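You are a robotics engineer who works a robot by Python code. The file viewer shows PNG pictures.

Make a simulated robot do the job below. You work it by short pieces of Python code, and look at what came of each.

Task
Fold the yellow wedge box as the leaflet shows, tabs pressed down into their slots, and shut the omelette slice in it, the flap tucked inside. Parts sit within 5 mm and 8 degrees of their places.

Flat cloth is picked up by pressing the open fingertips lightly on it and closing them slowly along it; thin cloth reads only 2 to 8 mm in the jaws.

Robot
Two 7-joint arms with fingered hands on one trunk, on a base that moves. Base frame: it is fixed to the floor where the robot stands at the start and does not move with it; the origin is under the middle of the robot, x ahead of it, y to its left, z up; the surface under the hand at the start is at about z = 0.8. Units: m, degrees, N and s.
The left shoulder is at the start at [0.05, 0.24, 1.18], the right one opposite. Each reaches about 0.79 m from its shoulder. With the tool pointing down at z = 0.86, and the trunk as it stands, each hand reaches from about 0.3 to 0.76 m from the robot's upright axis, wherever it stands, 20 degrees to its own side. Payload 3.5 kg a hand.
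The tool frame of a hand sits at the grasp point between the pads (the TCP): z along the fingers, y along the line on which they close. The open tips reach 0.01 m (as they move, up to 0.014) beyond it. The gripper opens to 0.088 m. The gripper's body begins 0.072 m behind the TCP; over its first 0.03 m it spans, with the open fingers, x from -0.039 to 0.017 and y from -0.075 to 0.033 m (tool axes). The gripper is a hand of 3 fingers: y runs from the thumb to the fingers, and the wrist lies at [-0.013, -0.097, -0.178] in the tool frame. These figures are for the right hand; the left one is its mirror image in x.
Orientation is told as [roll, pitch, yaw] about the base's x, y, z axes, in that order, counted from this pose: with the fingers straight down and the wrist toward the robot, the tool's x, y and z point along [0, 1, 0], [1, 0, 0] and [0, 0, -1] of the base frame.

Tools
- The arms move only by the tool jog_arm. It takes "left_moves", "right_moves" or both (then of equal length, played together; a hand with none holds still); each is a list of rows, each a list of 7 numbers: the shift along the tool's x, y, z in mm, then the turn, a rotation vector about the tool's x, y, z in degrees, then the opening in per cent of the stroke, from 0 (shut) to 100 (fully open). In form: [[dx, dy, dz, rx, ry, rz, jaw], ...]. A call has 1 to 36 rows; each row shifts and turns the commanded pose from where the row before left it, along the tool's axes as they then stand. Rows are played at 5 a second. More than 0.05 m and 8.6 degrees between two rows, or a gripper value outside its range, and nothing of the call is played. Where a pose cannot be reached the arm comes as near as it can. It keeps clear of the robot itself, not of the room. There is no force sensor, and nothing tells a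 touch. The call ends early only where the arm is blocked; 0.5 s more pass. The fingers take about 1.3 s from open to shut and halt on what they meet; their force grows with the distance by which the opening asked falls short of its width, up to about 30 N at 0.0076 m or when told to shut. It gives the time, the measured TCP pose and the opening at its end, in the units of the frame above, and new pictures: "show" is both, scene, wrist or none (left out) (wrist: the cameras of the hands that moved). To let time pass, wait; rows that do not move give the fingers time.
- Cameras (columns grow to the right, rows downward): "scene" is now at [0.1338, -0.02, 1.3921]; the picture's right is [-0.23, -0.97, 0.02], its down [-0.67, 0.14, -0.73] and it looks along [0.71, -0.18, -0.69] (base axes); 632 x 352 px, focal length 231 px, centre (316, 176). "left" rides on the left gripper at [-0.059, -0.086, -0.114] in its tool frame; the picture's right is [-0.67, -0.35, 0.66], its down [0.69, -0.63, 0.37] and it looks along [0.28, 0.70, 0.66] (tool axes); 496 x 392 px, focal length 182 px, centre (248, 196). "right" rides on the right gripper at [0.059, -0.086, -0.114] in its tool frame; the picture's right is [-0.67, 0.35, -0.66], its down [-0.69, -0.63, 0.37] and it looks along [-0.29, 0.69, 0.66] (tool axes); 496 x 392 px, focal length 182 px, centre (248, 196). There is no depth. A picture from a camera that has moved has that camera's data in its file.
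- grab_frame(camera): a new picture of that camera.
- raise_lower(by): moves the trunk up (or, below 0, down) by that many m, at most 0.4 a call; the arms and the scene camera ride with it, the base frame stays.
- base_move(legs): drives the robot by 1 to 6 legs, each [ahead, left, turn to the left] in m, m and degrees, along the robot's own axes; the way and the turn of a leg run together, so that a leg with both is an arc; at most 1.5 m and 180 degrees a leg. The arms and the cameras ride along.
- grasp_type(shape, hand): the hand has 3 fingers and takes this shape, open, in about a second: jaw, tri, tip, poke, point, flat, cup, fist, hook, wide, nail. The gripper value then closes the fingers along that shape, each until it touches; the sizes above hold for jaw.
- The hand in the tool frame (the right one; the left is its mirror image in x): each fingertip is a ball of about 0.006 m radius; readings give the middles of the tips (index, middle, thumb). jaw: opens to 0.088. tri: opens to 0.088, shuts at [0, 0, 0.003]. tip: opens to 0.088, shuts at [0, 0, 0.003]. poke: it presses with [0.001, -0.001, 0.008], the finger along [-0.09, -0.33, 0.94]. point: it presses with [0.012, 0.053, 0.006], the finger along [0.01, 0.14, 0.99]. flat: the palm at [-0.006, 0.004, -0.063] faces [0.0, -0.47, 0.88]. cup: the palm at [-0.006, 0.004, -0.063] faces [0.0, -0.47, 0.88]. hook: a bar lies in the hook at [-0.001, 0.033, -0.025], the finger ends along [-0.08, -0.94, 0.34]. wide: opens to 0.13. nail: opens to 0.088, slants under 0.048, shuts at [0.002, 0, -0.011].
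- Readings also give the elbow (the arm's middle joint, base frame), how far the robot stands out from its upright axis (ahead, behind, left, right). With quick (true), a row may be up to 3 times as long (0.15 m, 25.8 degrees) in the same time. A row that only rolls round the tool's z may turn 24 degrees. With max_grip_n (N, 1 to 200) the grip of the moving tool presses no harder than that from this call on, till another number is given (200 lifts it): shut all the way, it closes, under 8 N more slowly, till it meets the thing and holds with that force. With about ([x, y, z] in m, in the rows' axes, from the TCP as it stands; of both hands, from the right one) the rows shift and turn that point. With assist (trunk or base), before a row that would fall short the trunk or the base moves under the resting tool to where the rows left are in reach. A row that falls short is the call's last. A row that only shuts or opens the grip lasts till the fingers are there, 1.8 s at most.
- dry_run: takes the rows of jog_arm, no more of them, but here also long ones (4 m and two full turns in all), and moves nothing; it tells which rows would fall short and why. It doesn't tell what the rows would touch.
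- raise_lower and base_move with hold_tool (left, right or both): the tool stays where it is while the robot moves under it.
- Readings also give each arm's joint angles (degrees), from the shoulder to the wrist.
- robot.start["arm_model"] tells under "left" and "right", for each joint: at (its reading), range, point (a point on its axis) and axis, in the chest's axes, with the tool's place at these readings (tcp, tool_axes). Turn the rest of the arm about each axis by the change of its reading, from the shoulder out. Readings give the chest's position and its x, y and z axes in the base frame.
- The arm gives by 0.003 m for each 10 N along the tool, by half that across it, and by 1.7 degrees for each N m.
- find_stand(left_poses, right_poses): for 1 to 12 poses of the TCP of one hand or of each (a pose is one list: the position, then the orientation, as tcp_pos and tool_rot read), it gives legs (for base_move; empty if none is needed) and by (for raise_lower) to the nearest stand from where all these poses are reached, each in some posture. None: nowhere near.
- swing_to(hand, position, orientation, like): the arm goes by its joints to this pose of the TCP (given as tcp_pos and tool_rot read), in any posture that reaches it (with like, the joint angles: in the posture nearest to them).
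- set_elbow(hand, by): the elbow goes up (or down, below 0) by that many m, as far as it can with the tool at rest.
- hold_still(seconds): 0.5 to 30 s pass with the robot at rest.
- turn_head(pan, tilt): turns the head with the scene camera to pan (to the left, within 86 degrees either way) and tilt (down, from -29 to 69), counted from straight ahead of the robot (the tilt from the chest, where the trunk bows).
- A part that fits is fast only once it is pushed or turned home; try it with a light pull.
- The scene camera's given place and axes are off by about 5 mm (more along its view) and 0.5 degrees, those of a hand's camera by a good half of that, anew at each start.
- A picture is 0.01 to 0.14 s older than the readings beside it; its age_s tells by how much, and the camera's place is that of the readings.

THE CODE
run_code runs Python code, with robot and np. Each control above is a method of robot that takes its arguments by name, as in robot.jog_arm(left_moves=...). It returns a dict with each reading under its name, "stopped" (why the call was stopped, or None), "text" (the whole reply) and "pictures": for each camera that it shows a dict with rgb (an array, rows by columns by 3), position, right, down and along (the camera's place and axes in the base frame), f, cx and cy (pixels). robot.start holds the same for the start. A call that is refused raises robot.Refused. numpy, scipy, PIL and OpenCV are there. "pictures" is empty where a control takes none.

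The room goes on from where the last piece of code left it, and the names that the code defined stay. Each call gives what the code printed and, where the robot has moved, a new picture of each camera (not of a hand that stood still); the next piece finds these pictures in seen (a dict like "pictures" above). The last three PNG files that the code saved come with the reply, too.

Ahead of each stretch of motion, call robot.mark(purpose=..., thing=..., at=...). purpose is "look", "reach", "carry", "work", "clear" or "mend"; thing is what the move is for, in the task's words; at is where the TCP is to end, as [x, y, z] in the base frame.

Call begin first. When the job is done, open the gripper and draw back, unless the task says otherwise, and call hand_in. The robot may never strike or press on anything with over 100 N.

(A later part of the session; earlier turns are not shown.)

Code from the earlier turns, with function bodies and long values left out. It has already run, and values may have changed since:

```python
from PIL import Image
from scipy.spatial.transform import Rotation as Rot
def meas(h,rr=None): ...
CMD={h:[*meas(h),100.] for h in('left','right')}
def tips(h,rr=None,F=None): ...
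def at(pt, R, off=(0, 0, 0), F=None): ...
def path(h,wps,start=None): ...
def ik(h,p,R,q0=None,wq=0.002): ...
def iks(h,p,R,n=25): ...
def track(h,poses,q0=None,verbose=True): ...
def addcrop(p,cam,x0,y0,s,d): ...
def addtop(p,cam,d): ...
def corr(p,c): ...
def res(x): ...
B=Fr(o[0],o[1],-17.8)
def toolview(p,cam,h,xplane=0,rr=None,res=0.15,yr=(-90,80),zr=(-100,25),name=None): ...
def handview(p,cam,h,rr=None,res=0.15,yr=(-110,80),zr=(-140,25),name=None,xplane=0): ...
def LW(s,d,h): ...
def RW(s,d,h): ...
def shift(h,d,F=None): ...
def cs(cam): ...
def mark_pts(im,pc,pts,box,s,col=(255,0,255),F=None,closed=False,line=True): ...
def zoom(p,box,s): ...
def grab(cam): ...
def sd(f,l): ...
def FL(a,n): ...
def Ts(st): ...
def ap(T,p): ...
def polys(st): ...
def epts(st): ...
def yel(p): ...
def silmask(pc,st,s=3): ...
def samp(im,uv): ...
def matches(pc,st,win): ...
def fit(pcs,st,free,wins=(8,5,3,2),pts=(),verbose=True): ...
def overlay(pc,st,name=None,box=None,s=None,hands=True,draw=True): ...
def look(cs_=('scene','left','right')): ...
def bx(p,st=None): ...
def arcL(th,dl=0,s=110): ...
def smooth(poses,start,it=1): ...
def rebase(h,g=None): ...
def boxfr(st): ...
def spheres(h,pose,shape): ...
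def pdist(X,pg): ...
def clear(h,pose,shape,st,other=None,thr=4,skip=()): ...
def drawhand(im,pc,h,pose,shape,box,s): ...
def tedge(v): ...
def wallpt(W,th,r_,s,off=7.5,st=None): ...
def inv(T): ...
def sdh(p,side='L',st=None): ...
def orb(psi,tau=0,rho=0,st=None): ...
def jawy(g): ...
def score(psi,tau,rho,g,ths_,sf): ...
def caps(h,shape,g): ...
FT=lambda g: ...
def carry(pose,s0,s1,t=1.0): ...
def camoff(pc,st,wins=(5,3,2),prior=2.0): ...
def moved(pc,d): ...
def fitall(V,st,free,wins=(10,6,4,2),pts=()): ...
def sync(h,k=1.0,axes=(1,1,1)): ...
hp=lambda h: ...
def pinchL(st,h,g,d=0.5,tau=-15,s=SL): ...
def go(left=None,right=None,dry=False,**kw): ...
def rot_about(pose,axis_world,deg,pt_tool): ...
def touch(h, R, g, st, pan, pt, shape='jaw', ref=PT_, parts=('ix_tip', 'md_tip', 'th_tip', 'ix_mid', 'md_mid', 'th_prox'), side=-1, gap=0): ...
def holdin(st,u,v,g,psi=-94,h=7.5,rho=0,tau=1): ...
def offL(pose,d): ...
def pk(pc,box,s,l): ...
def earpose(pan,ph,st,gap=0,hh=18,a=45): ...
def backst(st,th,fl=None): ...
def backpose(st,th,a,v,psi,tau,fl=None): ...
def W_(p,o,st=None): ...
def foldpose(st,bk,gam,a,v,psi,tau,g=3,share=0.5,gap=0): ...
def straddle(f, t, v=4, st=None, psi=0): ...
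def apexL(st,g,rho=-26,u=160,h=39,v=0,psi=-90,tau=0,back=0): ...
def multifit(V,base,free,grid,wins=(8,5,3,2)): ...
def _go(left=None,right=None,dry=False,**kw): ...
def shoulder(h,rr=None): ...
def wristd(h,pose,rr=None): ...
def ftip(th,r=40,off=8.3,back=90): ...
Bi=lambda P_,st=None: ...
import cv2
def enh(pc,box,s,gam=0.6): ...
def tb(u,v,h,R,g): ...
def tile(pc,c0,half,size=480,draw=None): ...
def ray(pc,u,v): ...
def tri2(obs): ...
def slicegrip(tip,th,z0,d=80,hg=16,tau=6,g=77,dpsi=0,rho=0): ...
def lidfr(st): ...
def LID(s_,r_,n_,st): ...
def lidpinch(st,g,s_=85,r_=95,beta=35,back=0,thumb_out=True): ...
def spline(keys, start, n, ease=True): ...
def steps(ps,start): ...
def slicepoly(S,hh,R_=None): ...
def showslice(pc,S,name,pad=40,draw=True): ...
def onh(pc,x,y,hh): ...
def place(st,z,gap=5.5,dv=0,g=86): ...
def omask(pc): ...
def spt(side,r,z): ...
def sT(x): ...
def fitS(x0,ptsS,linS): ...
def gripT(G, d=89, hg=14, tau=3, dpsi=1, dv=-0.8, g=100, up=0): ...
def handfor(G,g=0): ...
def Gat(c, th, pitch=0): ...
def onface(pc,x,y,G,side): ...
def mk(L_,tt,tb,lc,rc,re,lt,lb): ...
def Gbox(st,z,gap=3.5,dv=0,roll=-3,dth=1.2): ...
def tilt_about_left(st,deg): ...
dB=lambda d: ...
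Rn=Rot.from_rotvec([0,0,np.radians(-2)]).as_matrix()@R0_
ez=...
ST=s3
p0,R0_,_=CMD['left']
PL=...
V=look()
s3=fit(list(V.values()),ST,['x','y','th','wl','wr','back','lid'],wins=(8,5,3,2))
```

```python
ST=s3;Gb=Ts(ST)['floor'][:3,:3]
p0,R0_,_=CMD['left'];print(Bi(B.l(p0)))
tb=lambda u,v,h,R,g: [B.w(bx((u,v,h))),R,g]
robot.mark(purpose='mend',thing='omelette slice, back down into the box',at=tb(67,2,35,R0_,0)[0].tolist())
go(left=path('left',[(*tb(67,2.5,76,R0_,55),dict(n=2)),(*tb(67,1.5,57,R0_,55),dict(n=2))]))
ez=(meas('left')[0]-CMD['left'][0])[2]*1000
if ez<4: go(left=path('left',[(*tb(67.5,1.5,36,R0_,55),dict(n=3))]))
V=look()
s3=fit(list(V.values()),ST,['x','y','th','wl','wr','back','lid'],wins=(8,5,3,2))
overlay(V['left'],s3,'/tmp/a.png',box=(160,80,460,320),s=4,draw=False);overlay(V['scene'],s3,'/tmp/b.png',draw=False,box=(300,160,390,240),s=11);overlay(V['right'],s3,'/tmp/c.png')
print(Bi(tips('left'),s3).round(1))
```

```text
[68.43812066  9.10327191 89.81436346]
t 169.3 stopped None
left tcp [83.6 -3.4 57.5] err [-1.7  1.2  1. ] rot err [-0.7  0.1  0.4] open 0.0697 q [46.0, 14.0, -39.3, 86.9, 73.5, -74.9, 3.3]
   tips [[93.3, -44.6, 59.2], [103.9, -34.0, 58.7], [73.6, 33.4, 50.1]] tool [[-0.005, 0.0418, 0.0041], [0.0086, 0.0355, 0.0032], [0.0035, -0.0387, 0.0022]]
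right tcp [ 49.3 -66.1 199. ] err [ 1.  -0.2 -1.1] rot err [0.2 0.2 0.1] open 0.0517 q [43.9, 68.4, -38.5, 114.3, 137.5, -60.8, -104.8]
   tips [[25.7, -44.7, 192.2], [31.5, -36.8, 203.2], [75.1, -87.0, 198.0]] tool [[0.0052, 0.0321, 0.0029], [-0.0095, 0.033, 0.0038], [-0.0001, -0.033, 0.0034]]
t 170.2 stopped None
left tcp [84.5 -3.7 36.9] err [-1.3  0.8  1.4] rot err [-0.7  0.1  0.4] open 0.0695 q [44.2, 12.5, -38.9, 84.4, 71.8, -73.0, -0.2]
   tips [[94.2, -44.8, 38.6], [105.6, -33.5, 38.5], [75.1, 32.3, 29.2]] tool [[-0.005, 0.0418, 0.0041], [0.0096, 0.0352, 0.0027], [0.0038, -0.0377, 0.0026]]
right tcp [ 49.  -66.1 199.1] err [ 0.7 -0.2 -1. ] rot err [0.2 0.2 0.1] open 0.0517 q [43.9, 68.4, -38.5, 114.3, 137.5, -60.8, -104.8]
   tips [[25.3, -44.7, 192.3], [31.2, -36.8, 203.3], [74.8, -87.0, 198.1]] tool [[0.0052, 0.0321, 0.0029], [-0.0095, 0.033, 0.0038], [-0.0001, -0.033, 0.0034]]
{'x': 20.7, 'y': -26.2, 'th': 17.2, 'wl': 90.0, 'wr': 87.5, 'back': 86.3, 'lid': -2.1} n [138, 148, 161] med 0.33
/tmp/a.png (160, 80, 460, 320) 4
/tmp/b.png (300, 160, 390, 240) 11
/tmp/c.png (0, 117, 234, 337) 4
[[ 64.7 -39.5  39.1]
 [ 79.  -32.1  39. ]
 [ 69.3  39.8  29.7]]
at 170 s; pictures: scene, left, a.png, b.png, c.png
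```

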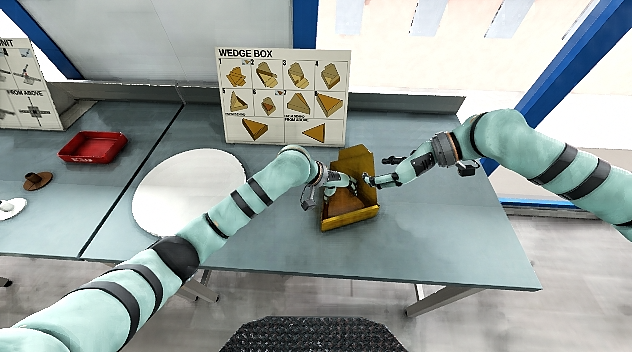

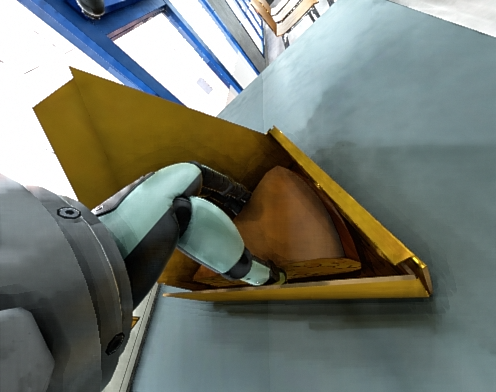

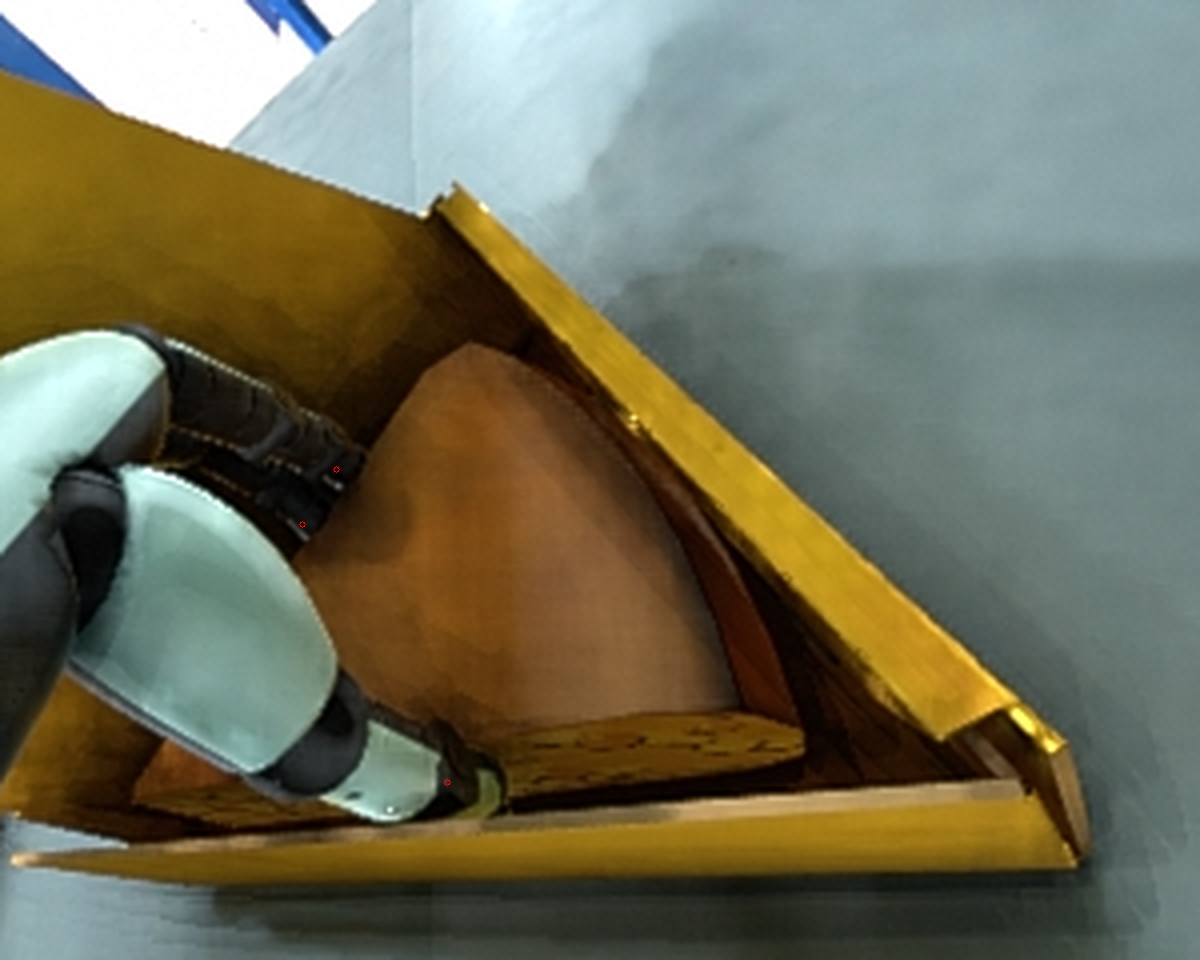

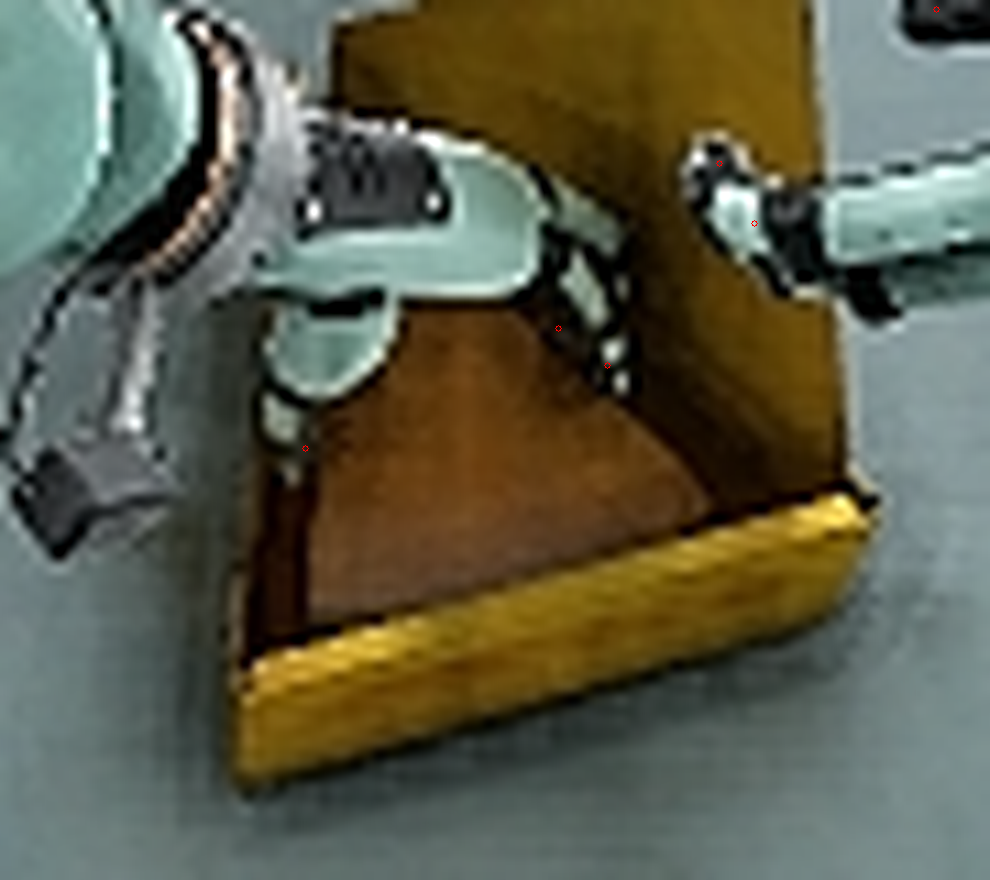

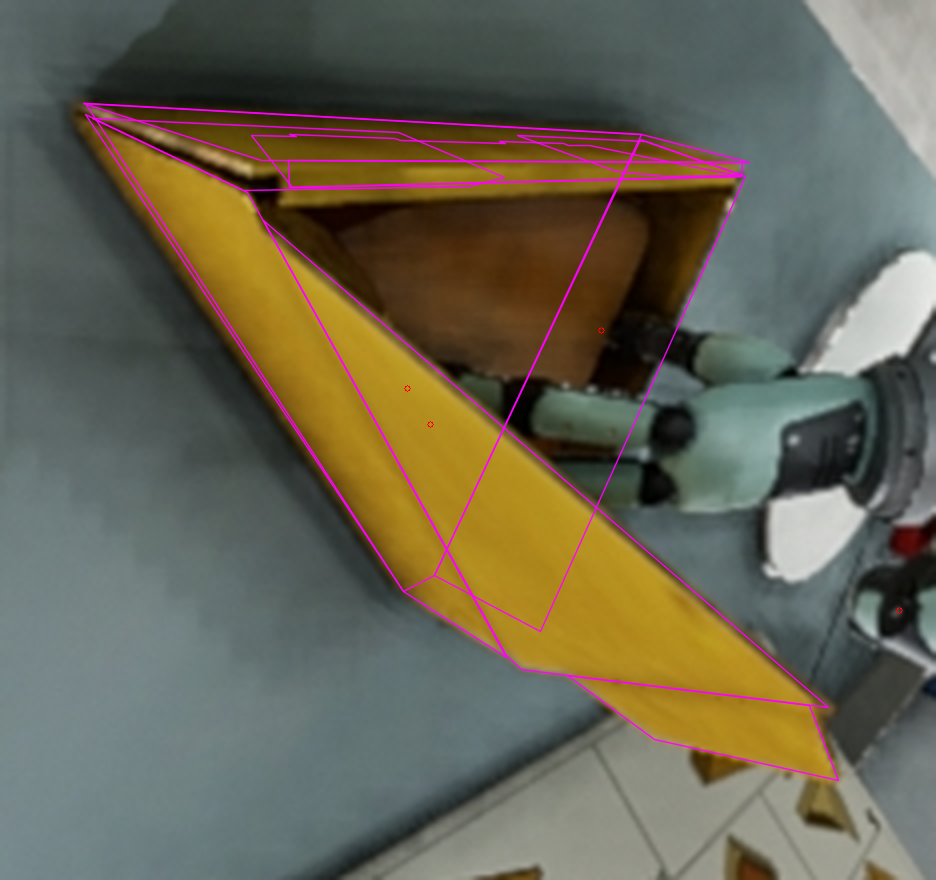

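```python
ST=s3;Gb=Ts(ST)['floor'][:3,:3]
p0,R0_,_=CMD['left'];pc3=V['left']
robot.mark(purpose='clear',thing='omelette slice',at=(p0+dB([0,0,50])).tolist())
go(left=[[p0+dB([0,-0.5,-1.5]),R0_,55],[p0+dB([0,-0.5,-1.5]),R0_,89]],max_grip_n=26)
V=look()
s3=fit(list(V.values()),ST,['x','y','th','wl','wr','back','lid'],wins=(8,5,3,2))
box=(160,80,460,320)
B_=zoom(V['left'],box,4)
e=cv2.Canny(cv2.GaussianBlur(zoom(pc3,box,4),(0,0),2.5),10,25);Bc=B_.copy();Bc[e>0]=(255,0,255)
Image.fromarray(B_).save('/tmp/a.png');Image.fromarray(Bc).save('/tmp/b.png')
print(Bi(tips('left'),s3).round(1))
```

```text
t 172.0 stopped None
left tcp [84.4 -4.4 34.3] err [-1.5  0.5  0.3] rot err [-0.8  0.2  0.3] open 0.077 q [44.1, 12.3, -39.0, 83.8, 71.6, -72.4, -0.9]
   tips [[96.0, -50.8, 38.3], [106.9, -38.1, 34.8], [74.7, 33.8, 24.6]] tool [[-0.0051, 0.0476, 0.0026], [0.0096, 0.0391, 0.0044], [0.0043, -0.0402, 0.0042]]
right tcp [ 48.9 -65.9 199.1] err [ 0.6 -0.  -1. ] rot err [0.2 0.2 0.1] open 0.0517 q [43.9, 68.3, -38.5, 114.2, 137.6, -60.8, -104.8]
   tips [[25.3, -44.5, 192.3], [31.1, -36.6, 203.3], [74.7, -86.8, 198.1]] tool [[0.0052, 0.0321, 0.0029], [-0.0095, 0.033, 0.0038], [-0.0001, -0.033, 0.0034]]
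{'x': 21.9, 'y': -29.7, 'th': 17.2, 'wl': 90.4, 'wr': 88.6, 'back': 87.0, 'lid': -3.0} n [160, 145, 162] med 0.27
[[ 64.6 -42.   38.8]
 [ 78.7 -33.2  35.3]
 [ 69.2  45.1  25.1]]
at 172 s; pictures: scene, left, a.png, b.png
```

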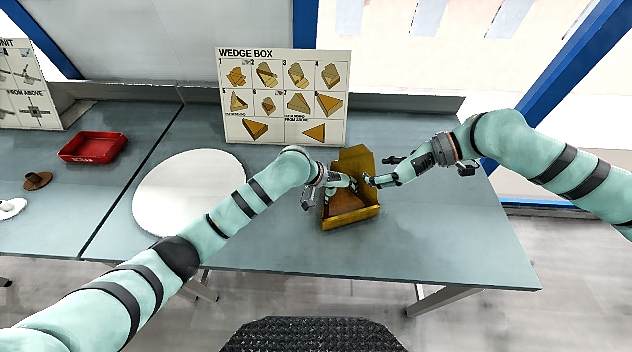

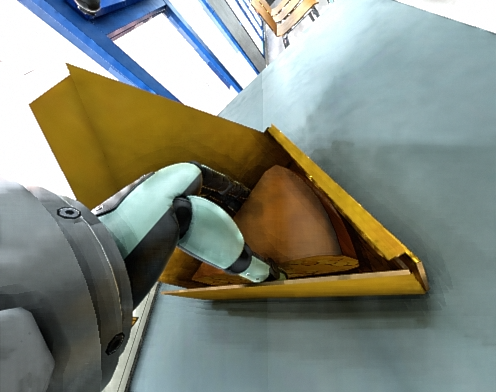

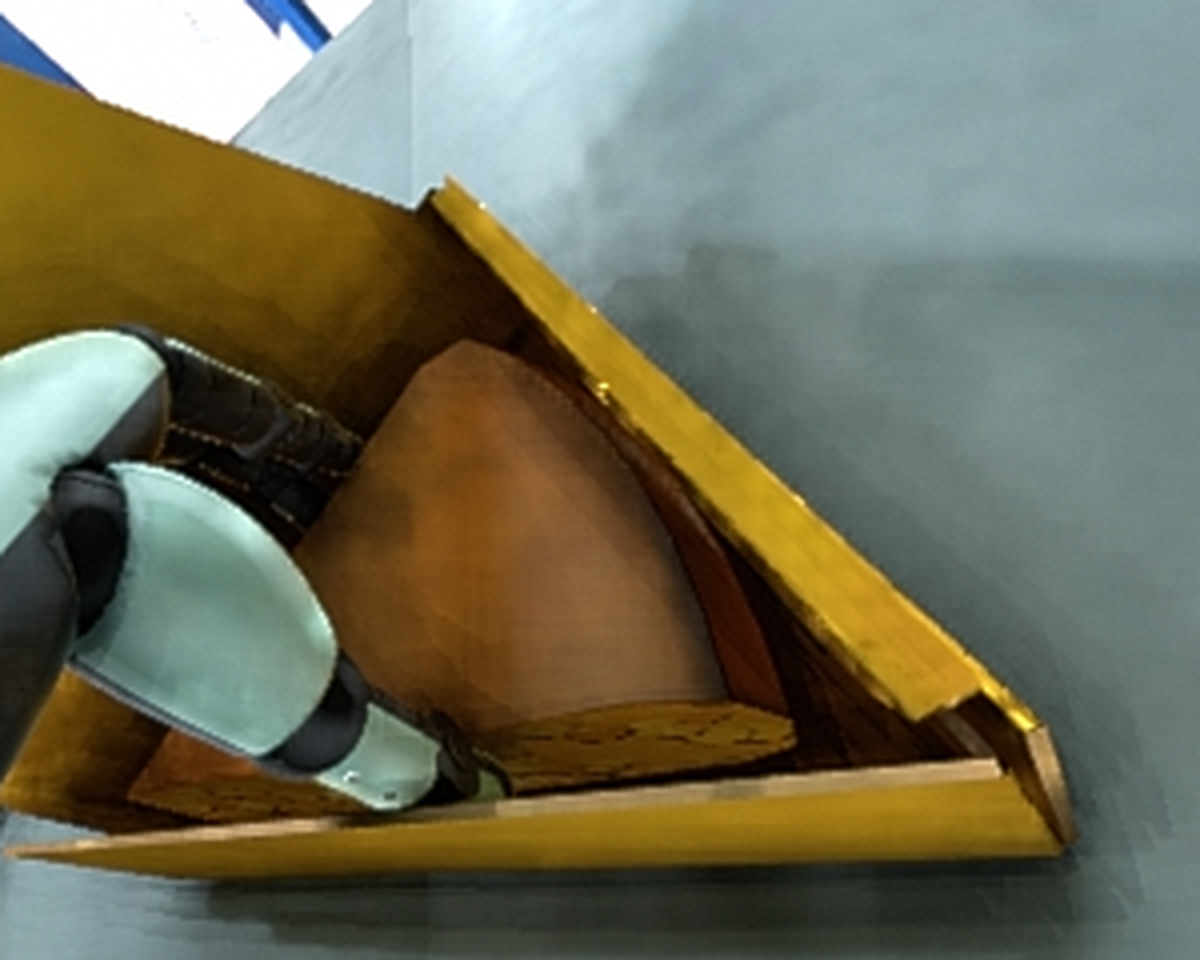

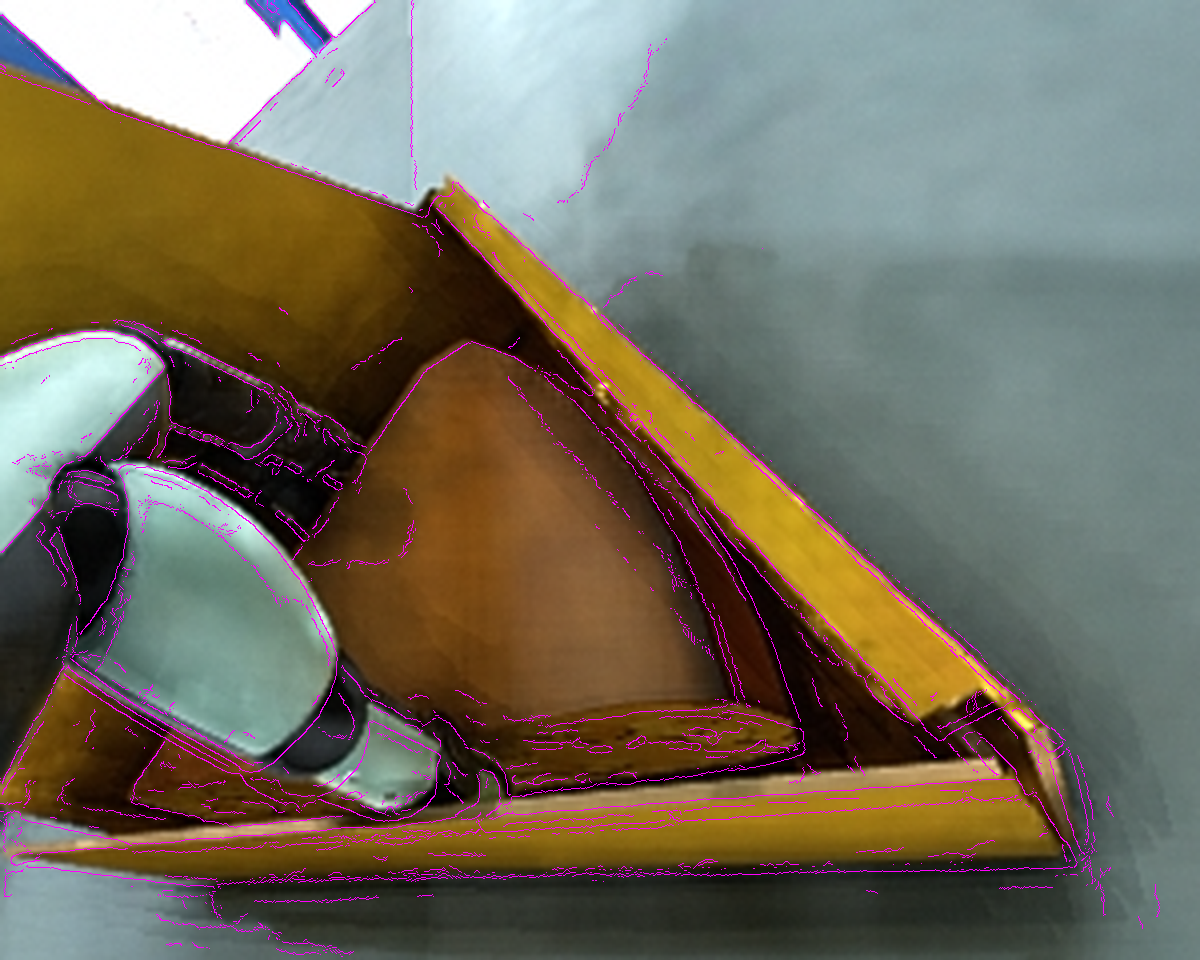

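```python
ST=s3;Gb=Ts(ST)['floor'][:3,:3]
p0,R0_,_=CMD['left'];pc3=V['left'];pr3=V['right']
go(left=path('left',[(p0+dB([0,-0.5,15]),R0_,89,dict(n=3))]))
V=look()
s3=fit(list(V.values()),ST,['x','y','th','wl','wr','back','lid'],wins=(8,5,3,2))
Image.fromarray(zoom(V['left'],box,4)).save('/tmp/a.png')
b2=(0,117,234,337);Bc=zoom(V['right'],b2,4);e=cv2.Canny(cv2.GaussianBlur(zoom(pr3,b2,4),(0,0),2.5),8,20);Bc[e>0]=(255,0,255);Image.fromarray(Bc).save('/tmp/b.png')
print(Bi(tips('left'),s3).round(1))
```

```text
t 173.1 stopped None
left tcp [85.4 -6.  48.2] err [-0.7 -0.6 -0.8] rot err [-0.8  0.2  0.3] open 0.0757 q [45.2, 12.9, -38.8, 85.5, 72.5, -74.3, 1.5]
   tips [[95.6, -45.0, 50.1], [110.0, -44.0, 51.3], [74.0, 36.4, 40.3]] tool [[-0.0038, 0.04, 0.0037], [0.01, 0.0442, 0.0024], [0.0041, -0.0444, 0.0018]]
right tcp [ 49.3 -66.3 198.9] err [ 1.  -0.4 -1.2] rot err [0.2 0.2 0.1] open 0.0517 q [43.9, 68.4, -38.5, 114.3, 137.5, -60.8, -104.8]
   tips [[25.6, -44.9, 192.1], [31.5, -37.0, 203.1], [75.0, -87.2, 197.9]] tool [[0.0052, 0.0321, 0.0029], [-0.0095, 0.033, 0.0038], [-0.0001, -0.033, 0.0034]]
{'x': 22.4, 'y': -23.7, 'th': 19.2, 'wl': 86.7, 'wr': 81.6, 'back': 88.8, 'lid': -10.1} n [161, 149, 121] med 0.36
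[[ 62.1 -44.2  50.6]
 [ 76.  -48.1  51.8]
 [ 68.5  39.7  40.8]]
at 173 s; pictures: scene, left, a.png, b.png
```

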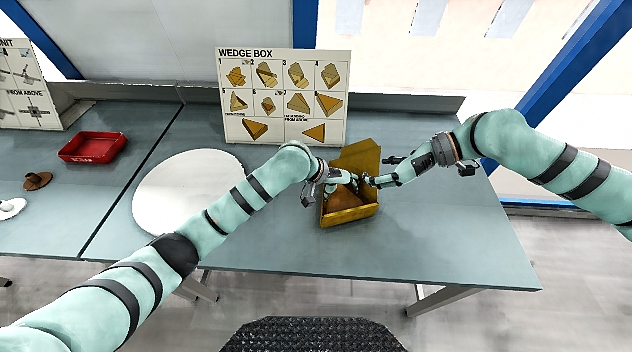

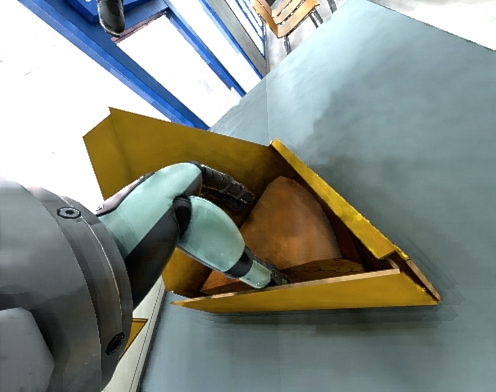

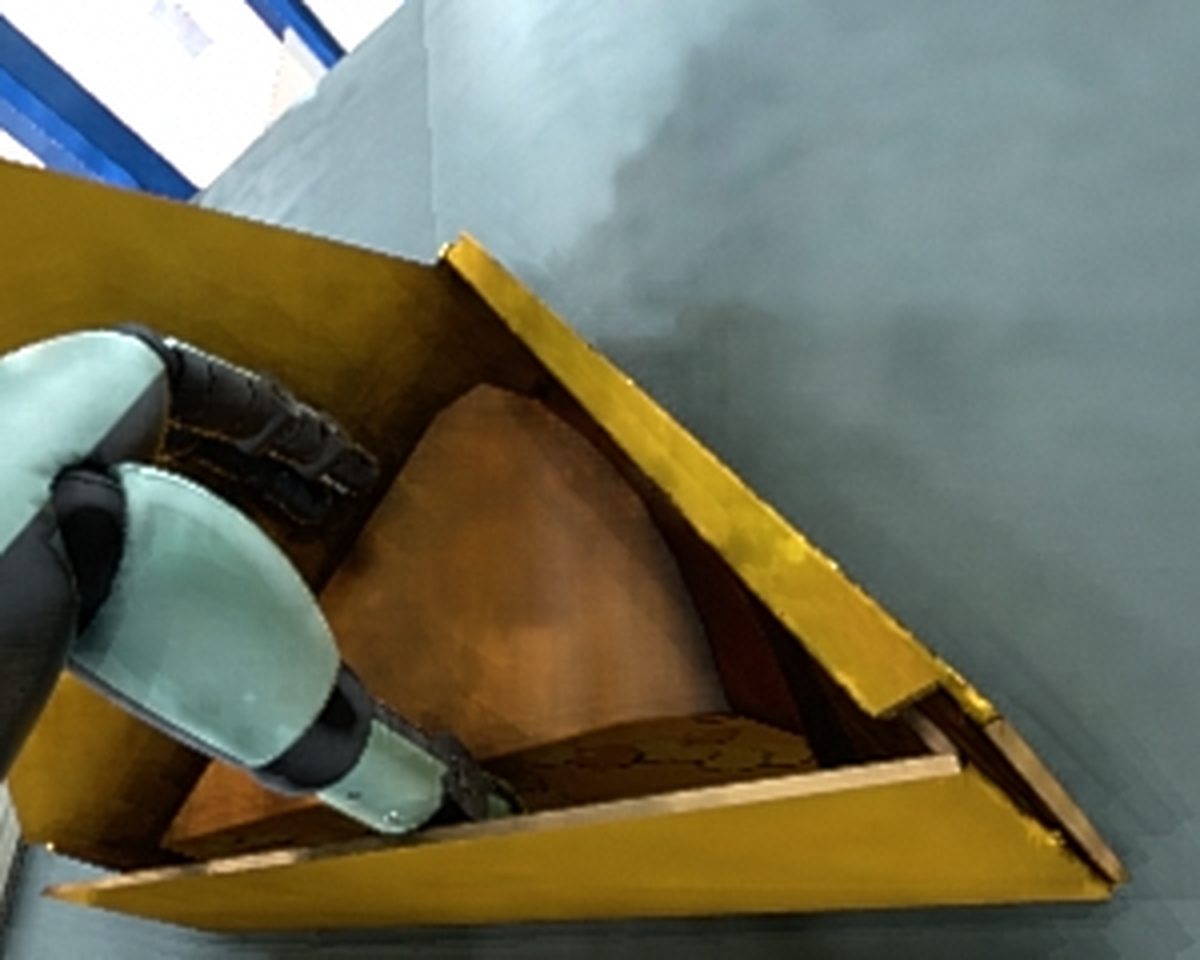

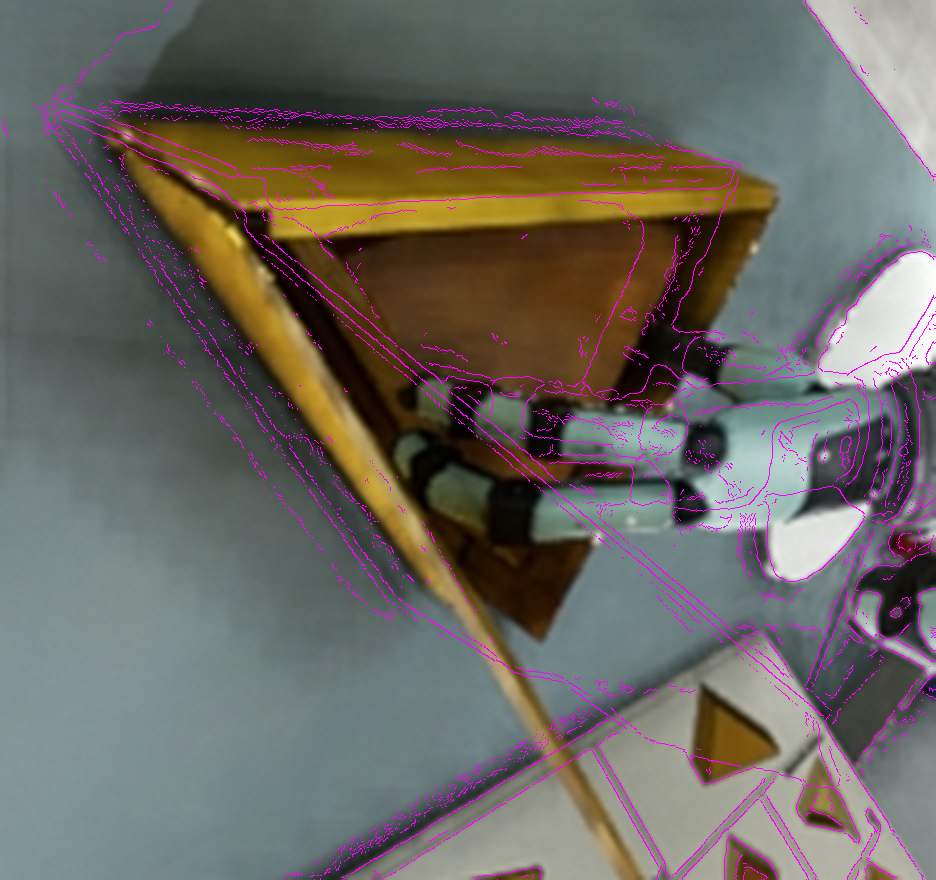

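```python
p0,R0_,_=CMD['left']
PL=[[p0+dB([0,0,0]),R0_,78],[p0+dB([0,0,2]),R0_,70]]
PL+=path('left',[(p0+dB([0,1,16]),R0_,62,dict(n=2)),(p0+dB([4,14,46]),R0_,55,dict(n=3))],start=PL[-1])
robot.mark(purpose='clear',thing='omelette slice and box',at=PL[-1][0].tolist())
go(left=PL)
V=look()
s3=fit(list(V.values()),dict(ST,lid=-4),['x','y','th','wl','wr','back','lid'],wins=(12,8,5,3,2))
overlay(V['left'],s3,'/tmp/a.png',box=(160,100,460,340),s=4,draw=False);overlay(V['scene'],s3,'/tmp/b.png');overlay(V['right'],s3,'/tmp/c.png')
print(Bi(tips('left'),s3).round(1))
```

```text
t 175.8 stopped None
left tcp [83.4  9.8 95.9] err [-2.4  0.7  0.9] rot err [-0.5  0.1  0.4] open 0.0486 q [48.0, 17.0, -37.3, 92.7, 77.7, -81.0, 9.0]
   tips [[88.8, -18.8, 97.1], [102.0, -15.7, 96.6], [72.5, 37.8, 89.3]] tool [[-0.0048, 0.0286, 0.0027], [0.0087, 0.0302, 0.0029], [-0.0004, -0.0306, 0.0027]]
right tcp [ 49.1 -66.2 198.9] err [ 0.8 -0.3 -1.2] rot err [0.2 0.2 0.1] open 0.0517 q [43.9, 68.4, -38.5, 114.3, 137.6, -60.8, -104.8]
   tips [[25.5, -44.8, 192.1], [31.3, -36.9, 203.1], [74.9, -87.1, 197.9]] tool [[0.0052, 0.0321, 0.0029], [-0.0095, 0.033, 0.0038], [-0.0001, -0.033, 0.0034]]
{'x': 30.1, 'y': -27.6, 'th': 20.1, 'wl': 90.1, 'wr': 88.3, 'back': 86.1, 'lid': -1.1} n [135, 163, 168] med 0.25
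/tmp/a.png (160, 100, 460, 340) 4
/tmp/b.png (296, 117, 404, 254) 6
/tmp/c.png (0, 127, 235, 339) 4
[[ 58.2 -11.8  97.6]
 [ 71.7 -13.5  97.1]
 [ 62.4  46.9  89.8]]
at 176 s; pictures: scene, left, a.png, b.png, c.png
```

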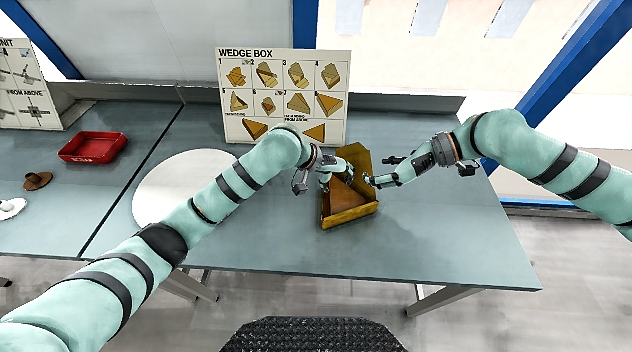

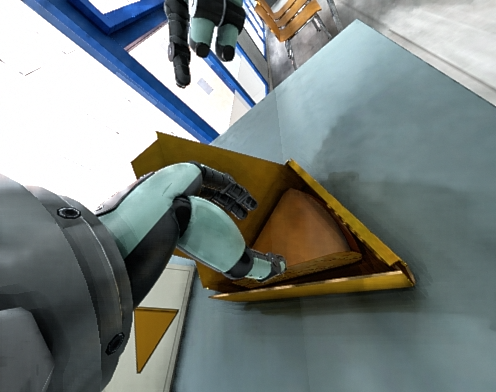

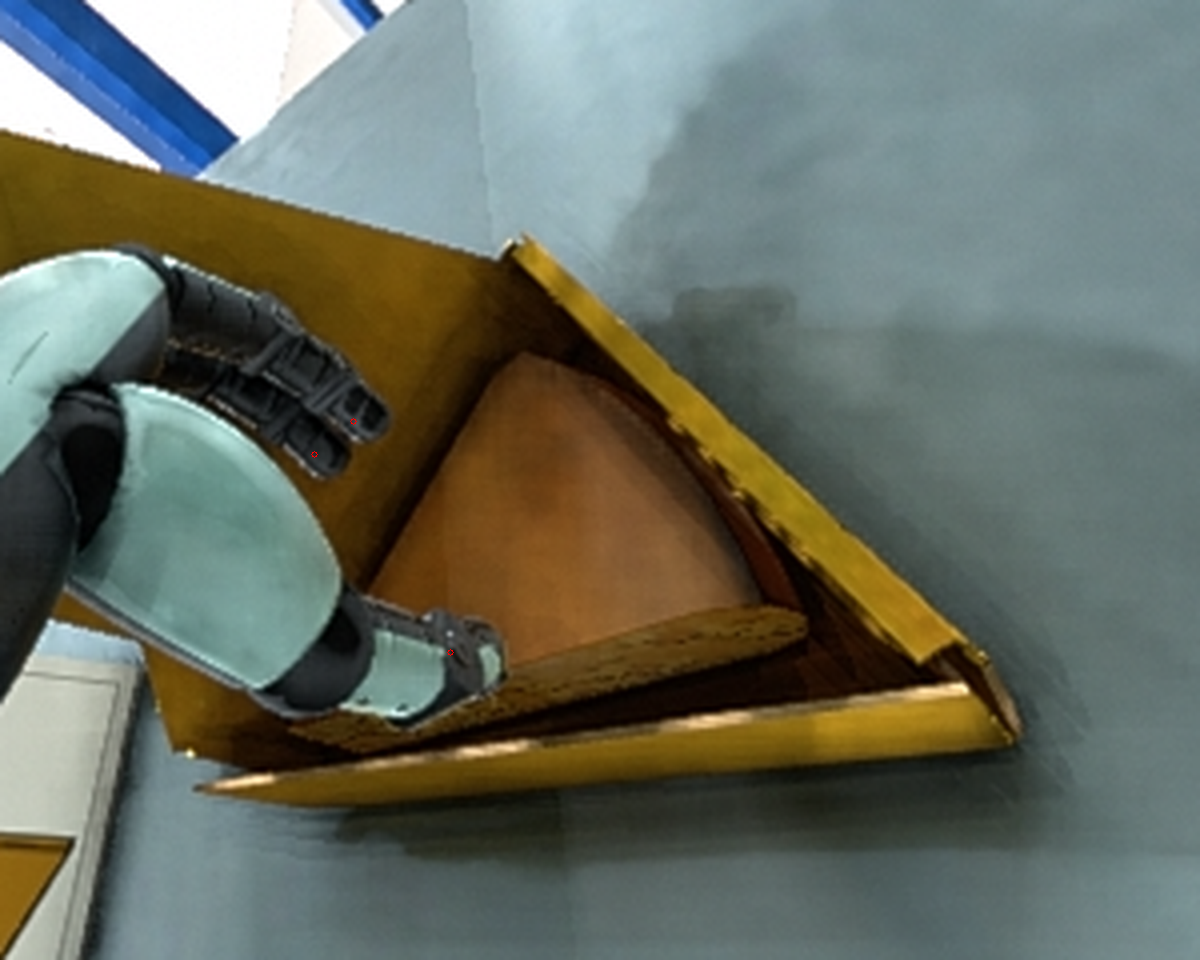

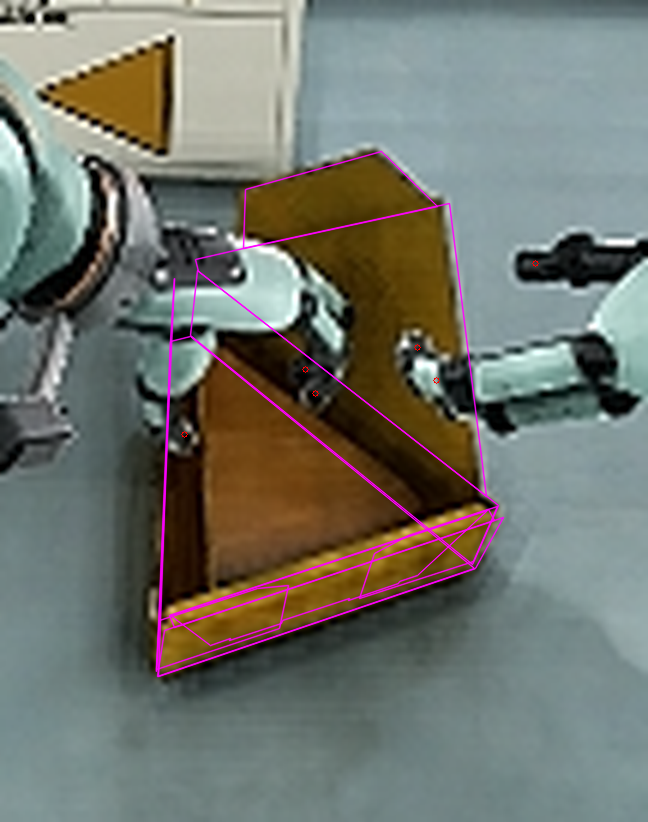

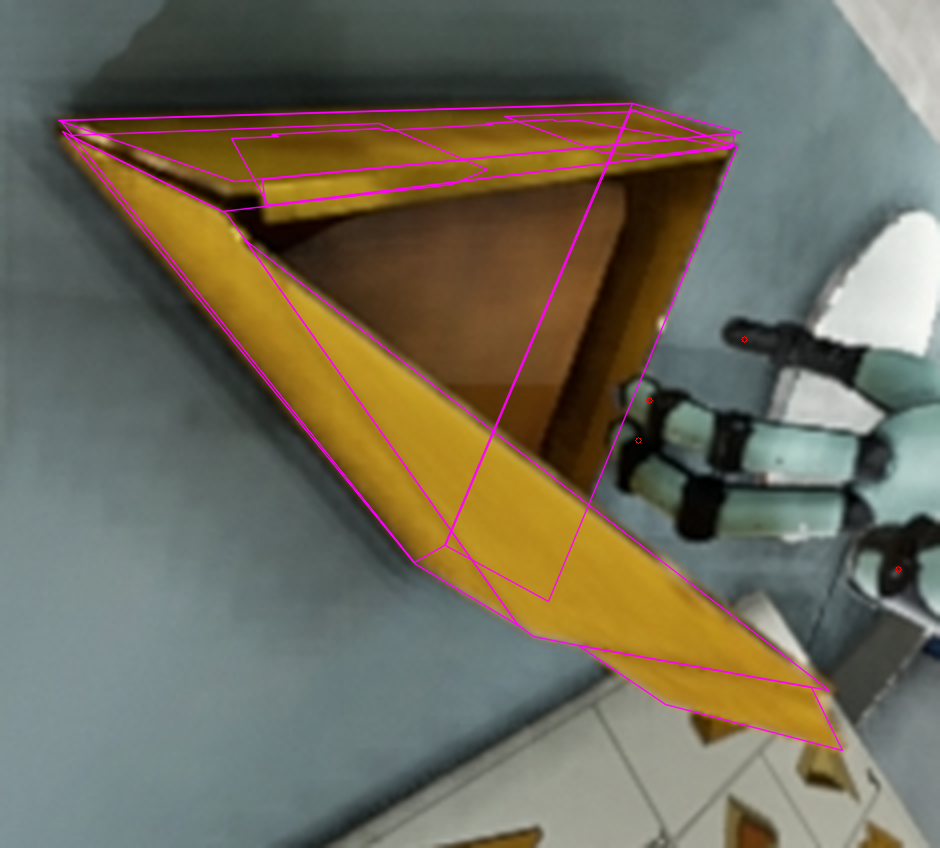

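```python
ST=s3
L_=(V['left'],(160,100),4);S_=(V['scene'],(296,117),6);R_=(V['right'],(0,127),4)
P1=[(L_,spt(1,0,31),287,730),(L_,spt(1,141.5,13),808,625),(L_,spt(-1,138,24.5),523,352),(L_,spt(-1,124,31),492,382),(R_,spt(1,135,28),624,195)]
L1_=[(L_,(spt(-1,20,31),spt(-1,120,31)),372,590),(L_,(spt(1,20,31),spt(1,120,31)),510,665),(L_,(spt(1,20,-1),spt(1,120,-1)),520,712),(R_,(spt(1,20,31),spt(1,120,31)),541,450),(S_,(spt(1,20,31),spt(1,120,31)),207,560),(S_,(spt(1,20,31),spt(1,120,31)),205,400),(S_,(spt(-1,20,31),spt(-1,120,31)),350,450)]
xs=fitS([170,20,3,24,0,0],P1,L1_);G=sT(xs)
cs_=ap(G,np.array([spt(1,0,0),spt(1,141,0),spt(0,141,0),spt(-1,141,0),spt(0,89,0)]))
print('box',Bi(cs_).round(1),'yaw',xs[3]-ST['th'])
im=enh(V['left'],(330,200,430,300),9,0.5);Image.fromarray(im).save('/tmp/a.png')
overlay(V['left'],ST,'/tmp/b.png',box=(330,200,430,300),s=9)
```

```text
[169.7  23.3   6.4  22.7  -0.8  -2.9] [ 0.5 -0.1 -1.4  0.   0.4  0.6  0.2 -0.1  0.5 -2.5  0.3 -1.9  1.  -0.3
  0.7 -0.2  0.6]
box [[ 1.486e+02 -1.000e-01  6.900e+00]
 [ 1.610e+01  4.780e+01  2.200e+00]
 [ 7.800e+00 -6.500e+00  4.800e+00]
 [ 2.090e+01 -5.990e+01  7.700e+00]
 [ 5.970e+01 -4.200e+00  5.600e+00]] yaw 2.6027850259460656
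/tmp/b.png (330, 200, 430, 300) 9
at 176 s; pictures: a.png, b.png
```

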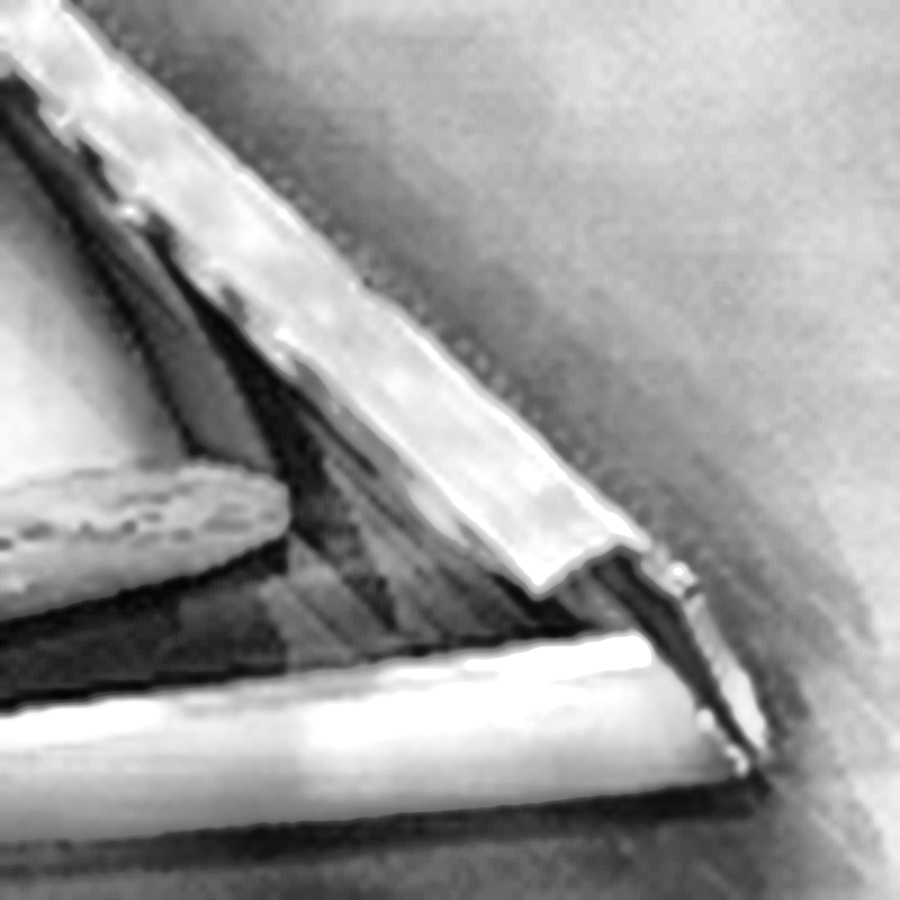

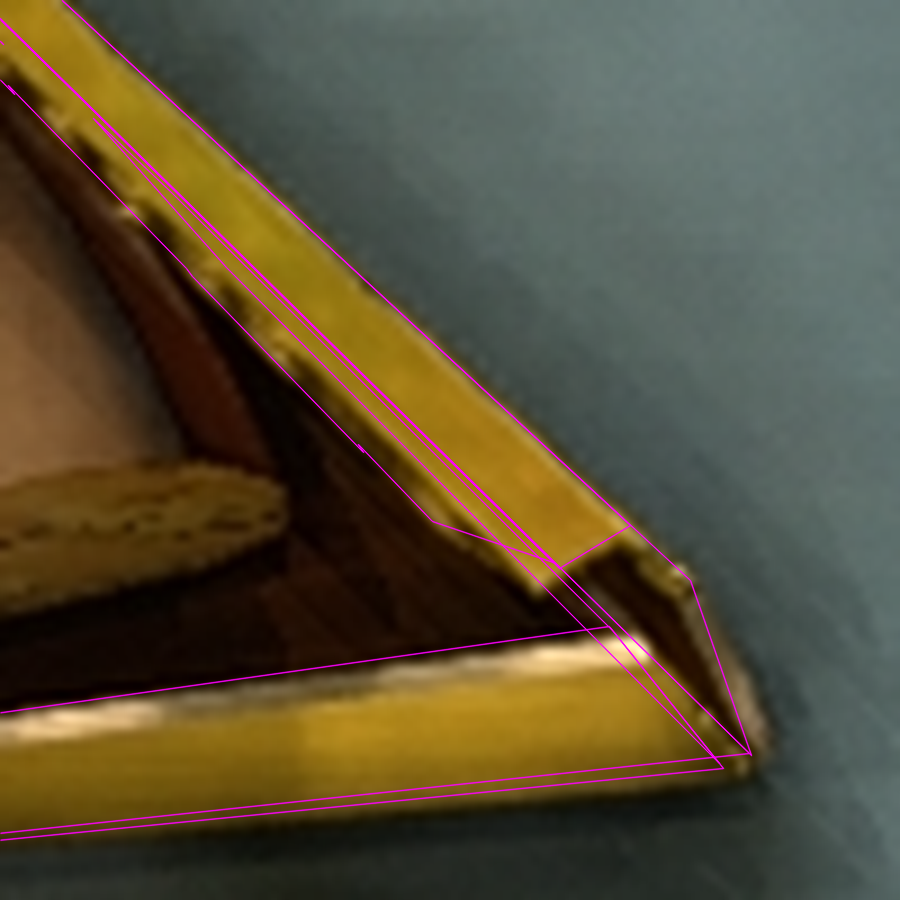

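```python
w1=lidpinch(ST,55,beta=38,back=58);w2=lidpinch(ST,42,beta=38,back=20);w3=lidpinch(ST,28,beta=38,back=0);w4=lidpinch(ST,0,beta=38,back=0)
PR=path('right',[(*w1,dict(n=2)),(*w2,dict(n=2)),(*w3,dict(n=2)),(*w4,dict(n=3))]);PR=smooth(PR,CMD['right'])
Rl=orb(-80,16,0)
def tb(u,v,h,R,g,off=(0,0,2.7)): return [at(bx((u,v,h)),R,off),R,g]
l1=tb(60,12,72,Rl,18);l2=tb(59,-1,52,Rl,18)
PL=path('left',[(*l1,dict(n=5)),(*l2,dict(n=4))])
for a,b in zip(PL,PR): print(Bi(B.l(a[0])).round(),clear('left',a,'jaw',ST,thr=8),'|',Bi(B.l(b[0])).round(),round(b[2]),clear('right',b,'jaw',ST,other=('left',a,'jaw'),thr=8))
X,rr_,nn=spheres('left',PL[-1],'jaw');Y,r2,n2=spheres('right',PR[-1],'jaw')
D=np.linalg.norm(X[:,None]-Y[None],axis=2)-rr_[:,None]-r2[None];i,j=np.unravel_index(D.argmin(),D.shape);print(D.min(),nn[i],n2[j])
```

```text
[64. 15. 91.] {} | [ 22. -58. 192.] 58 {}
[63. 14. 87.] {} | [ 39. -68. 183.] 55 {}
[62. 14. 83.] {} | [ 54. -68. 172.] 48 {}
[61. 13. 79.] {} | [ 66. -62. 162.] 42 {}
[60. 13. 75.] {} | [ 74. -58. 154.] 35 {}
[60.  9. 70.] {} | [ 80. -55. 150.] 28 {}
[59.  6. 65.] {} | [ 81. -54. 148.] 19 {'ix_tip:lid': 6.0, 'md_tip:flap': 7.8, 'md_tip:lid': 6.0}
[59.  3. 60.] {} | [ 81. -54. 148.] 9 {'ix_mid:lid': 6.6, 'ix_tip:lid': 2.0, 'md_mid:lid': 6.6, 'md_tip:flap': 4.3, 'md_tip:lid': 2.0, 'th_tip:lid': 4.3}
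[59. -0. 55.] {} | [ 81. -54. 148.] 0 {'ix_mid:lid': 3.1, 'ix_tip:lid': -2.1, 'md_mid:flap': 6.4, 'md_mid:lid': 3.1, 'md_tip:flap': 1.5, 'md_tip:lid': -2.1, 'th_prox:lid': 5.2, 'th_tip:lid': 0.2}
36.64406416842207 palm ix_prox
at 176 s; pictures: none, as the robot has not moved
```

```python
Rl=orb(-80,6,0)
l1=tb(61,10,74,Rl,22);l2=tb(61,-3,55,Rl,20)
PL=path('left',[(*l1,dict(n=5)),(*l2,dict(n=4))]);PL=smooth(PL,CMD['left'])
def hh_(a,b):
    X,rr_,nn=spheres('left',a,'jaw');Y,r2,n2=spheres('right',b,'jaw')
    D=np.linalg.norm(X[:,None]-Y[None],axis=2)-rr_[:,None]-r2[None];i,j=np.unravel_index(D.argmin(),D.shape);return round(D.min(),1),str(nn[i]),str(n2[j])
print([hh_(a,b) for a,b in zip(PL,PR)],clear('left',PL[-1],'jaw',ST,thr=10))
robot.mark(purpose='reach',thing='lid of the wedge box',at=PR[-1][0].tolist())
go(left=PL+[PL[-1]]*2,right=PR+[PR[-1]]*2,max_grip_n=15)
V=look()
s3=fit(list(V.values()),ST,['x','y','th','wl','wr','back','lid'],wins=(8,5,3,2))
overlay(V['left'],s3,'/tmp/a.png');overlay(V['scene'],s3,'/tmp/b.png');overlay(V['right'],s3,'/tmp/c.png')
def inlid(P_,st):
    o,s,r,n=lidfr(st);return (np.array(P_)-o)@np.stack([s,r,n],1)
print(inlid(tips('right'),s3).round(1),Bi(tips('left'),s3).round(1))
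```

```text
[(np.float64(44.6), 'palm', 'md_tip'), (np.float64(39.1), 'palm', 'md_tip'), (np.float64(31.8), 'palm', 'md_tip'), (np.float64(23.1), 'ix_prox', 'ix_tip'), (np.float64(20.3), 'ix_prox', 'ix_tip'), (np.float64(19.6), 'md_prox', 'ix_tip'), (np.float64(20.3), 'md_prox', 'ix_tip'), (np.float64(21.8), 'palm', 'ix_mid'), (np.float64(23.4), 'palm', 'ix_tip')] {}
t 179.0 stopped None
left tcp [87.6 -7.5 57.5] err [-0.6  1.7  0.3] rot err [-0.8  0.1  0.1] open 0.016 q [44.5, 12.5, -40.7, 90.8, 60.5, -75.8, 17.8]
   tips [[90.8, -23.3, 56.7], [102.5, -16.5, 55.2], [80.4, 5.9, 53.0]] tool [[-0.0052, 0.015, 0.0026], [0.0084, 0.0149, 0.004], [0.0005, -0.0157, 0.0027]]
right tcp [126.3 -50.  147.9] err [1.  0.7 0.2] rot err [0.4 0.4 0.4] open 0.0 q [47.8, 53.2, -41.7, 91.4, 139.3, -66.8, -110.7]
   tips [[123.6, -47.6, 141.3], [130.9, -43.5, 152.7], [131.6, -53.0, 145.0]] tool [[0.0055, 0.0032, 0.004], [-0.0086, 0.0018, 0.0033], [0.0009, -0.006, 0.003]]
{'x': 30.4, 'y': -30.7, 'th': 20.0, 'wl': 84.9, 'wr': 88.6, 'back': 88.9, 'lid': -2.0} n [146, 117, 164] med 0.35
/tmp/a.png (50, 70, 444, 358) 2
/tmp/b.png (296, 116, 405, 254) 6
/tmp/c.png (9, 45, 326, 293) 3
[[ 85.8  90.    5.3]
 [ 93.9 101.5   3.9]
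 [ 87.9  94.2  -3.9]] [[ 59.2 -13.7  57.2]
 [ 72.6 -11.3  55.7]
 [ 59.4  17.4  53.5]]
at 179 s; pictures: scene, right, left, a.png, b.png, c.png
```

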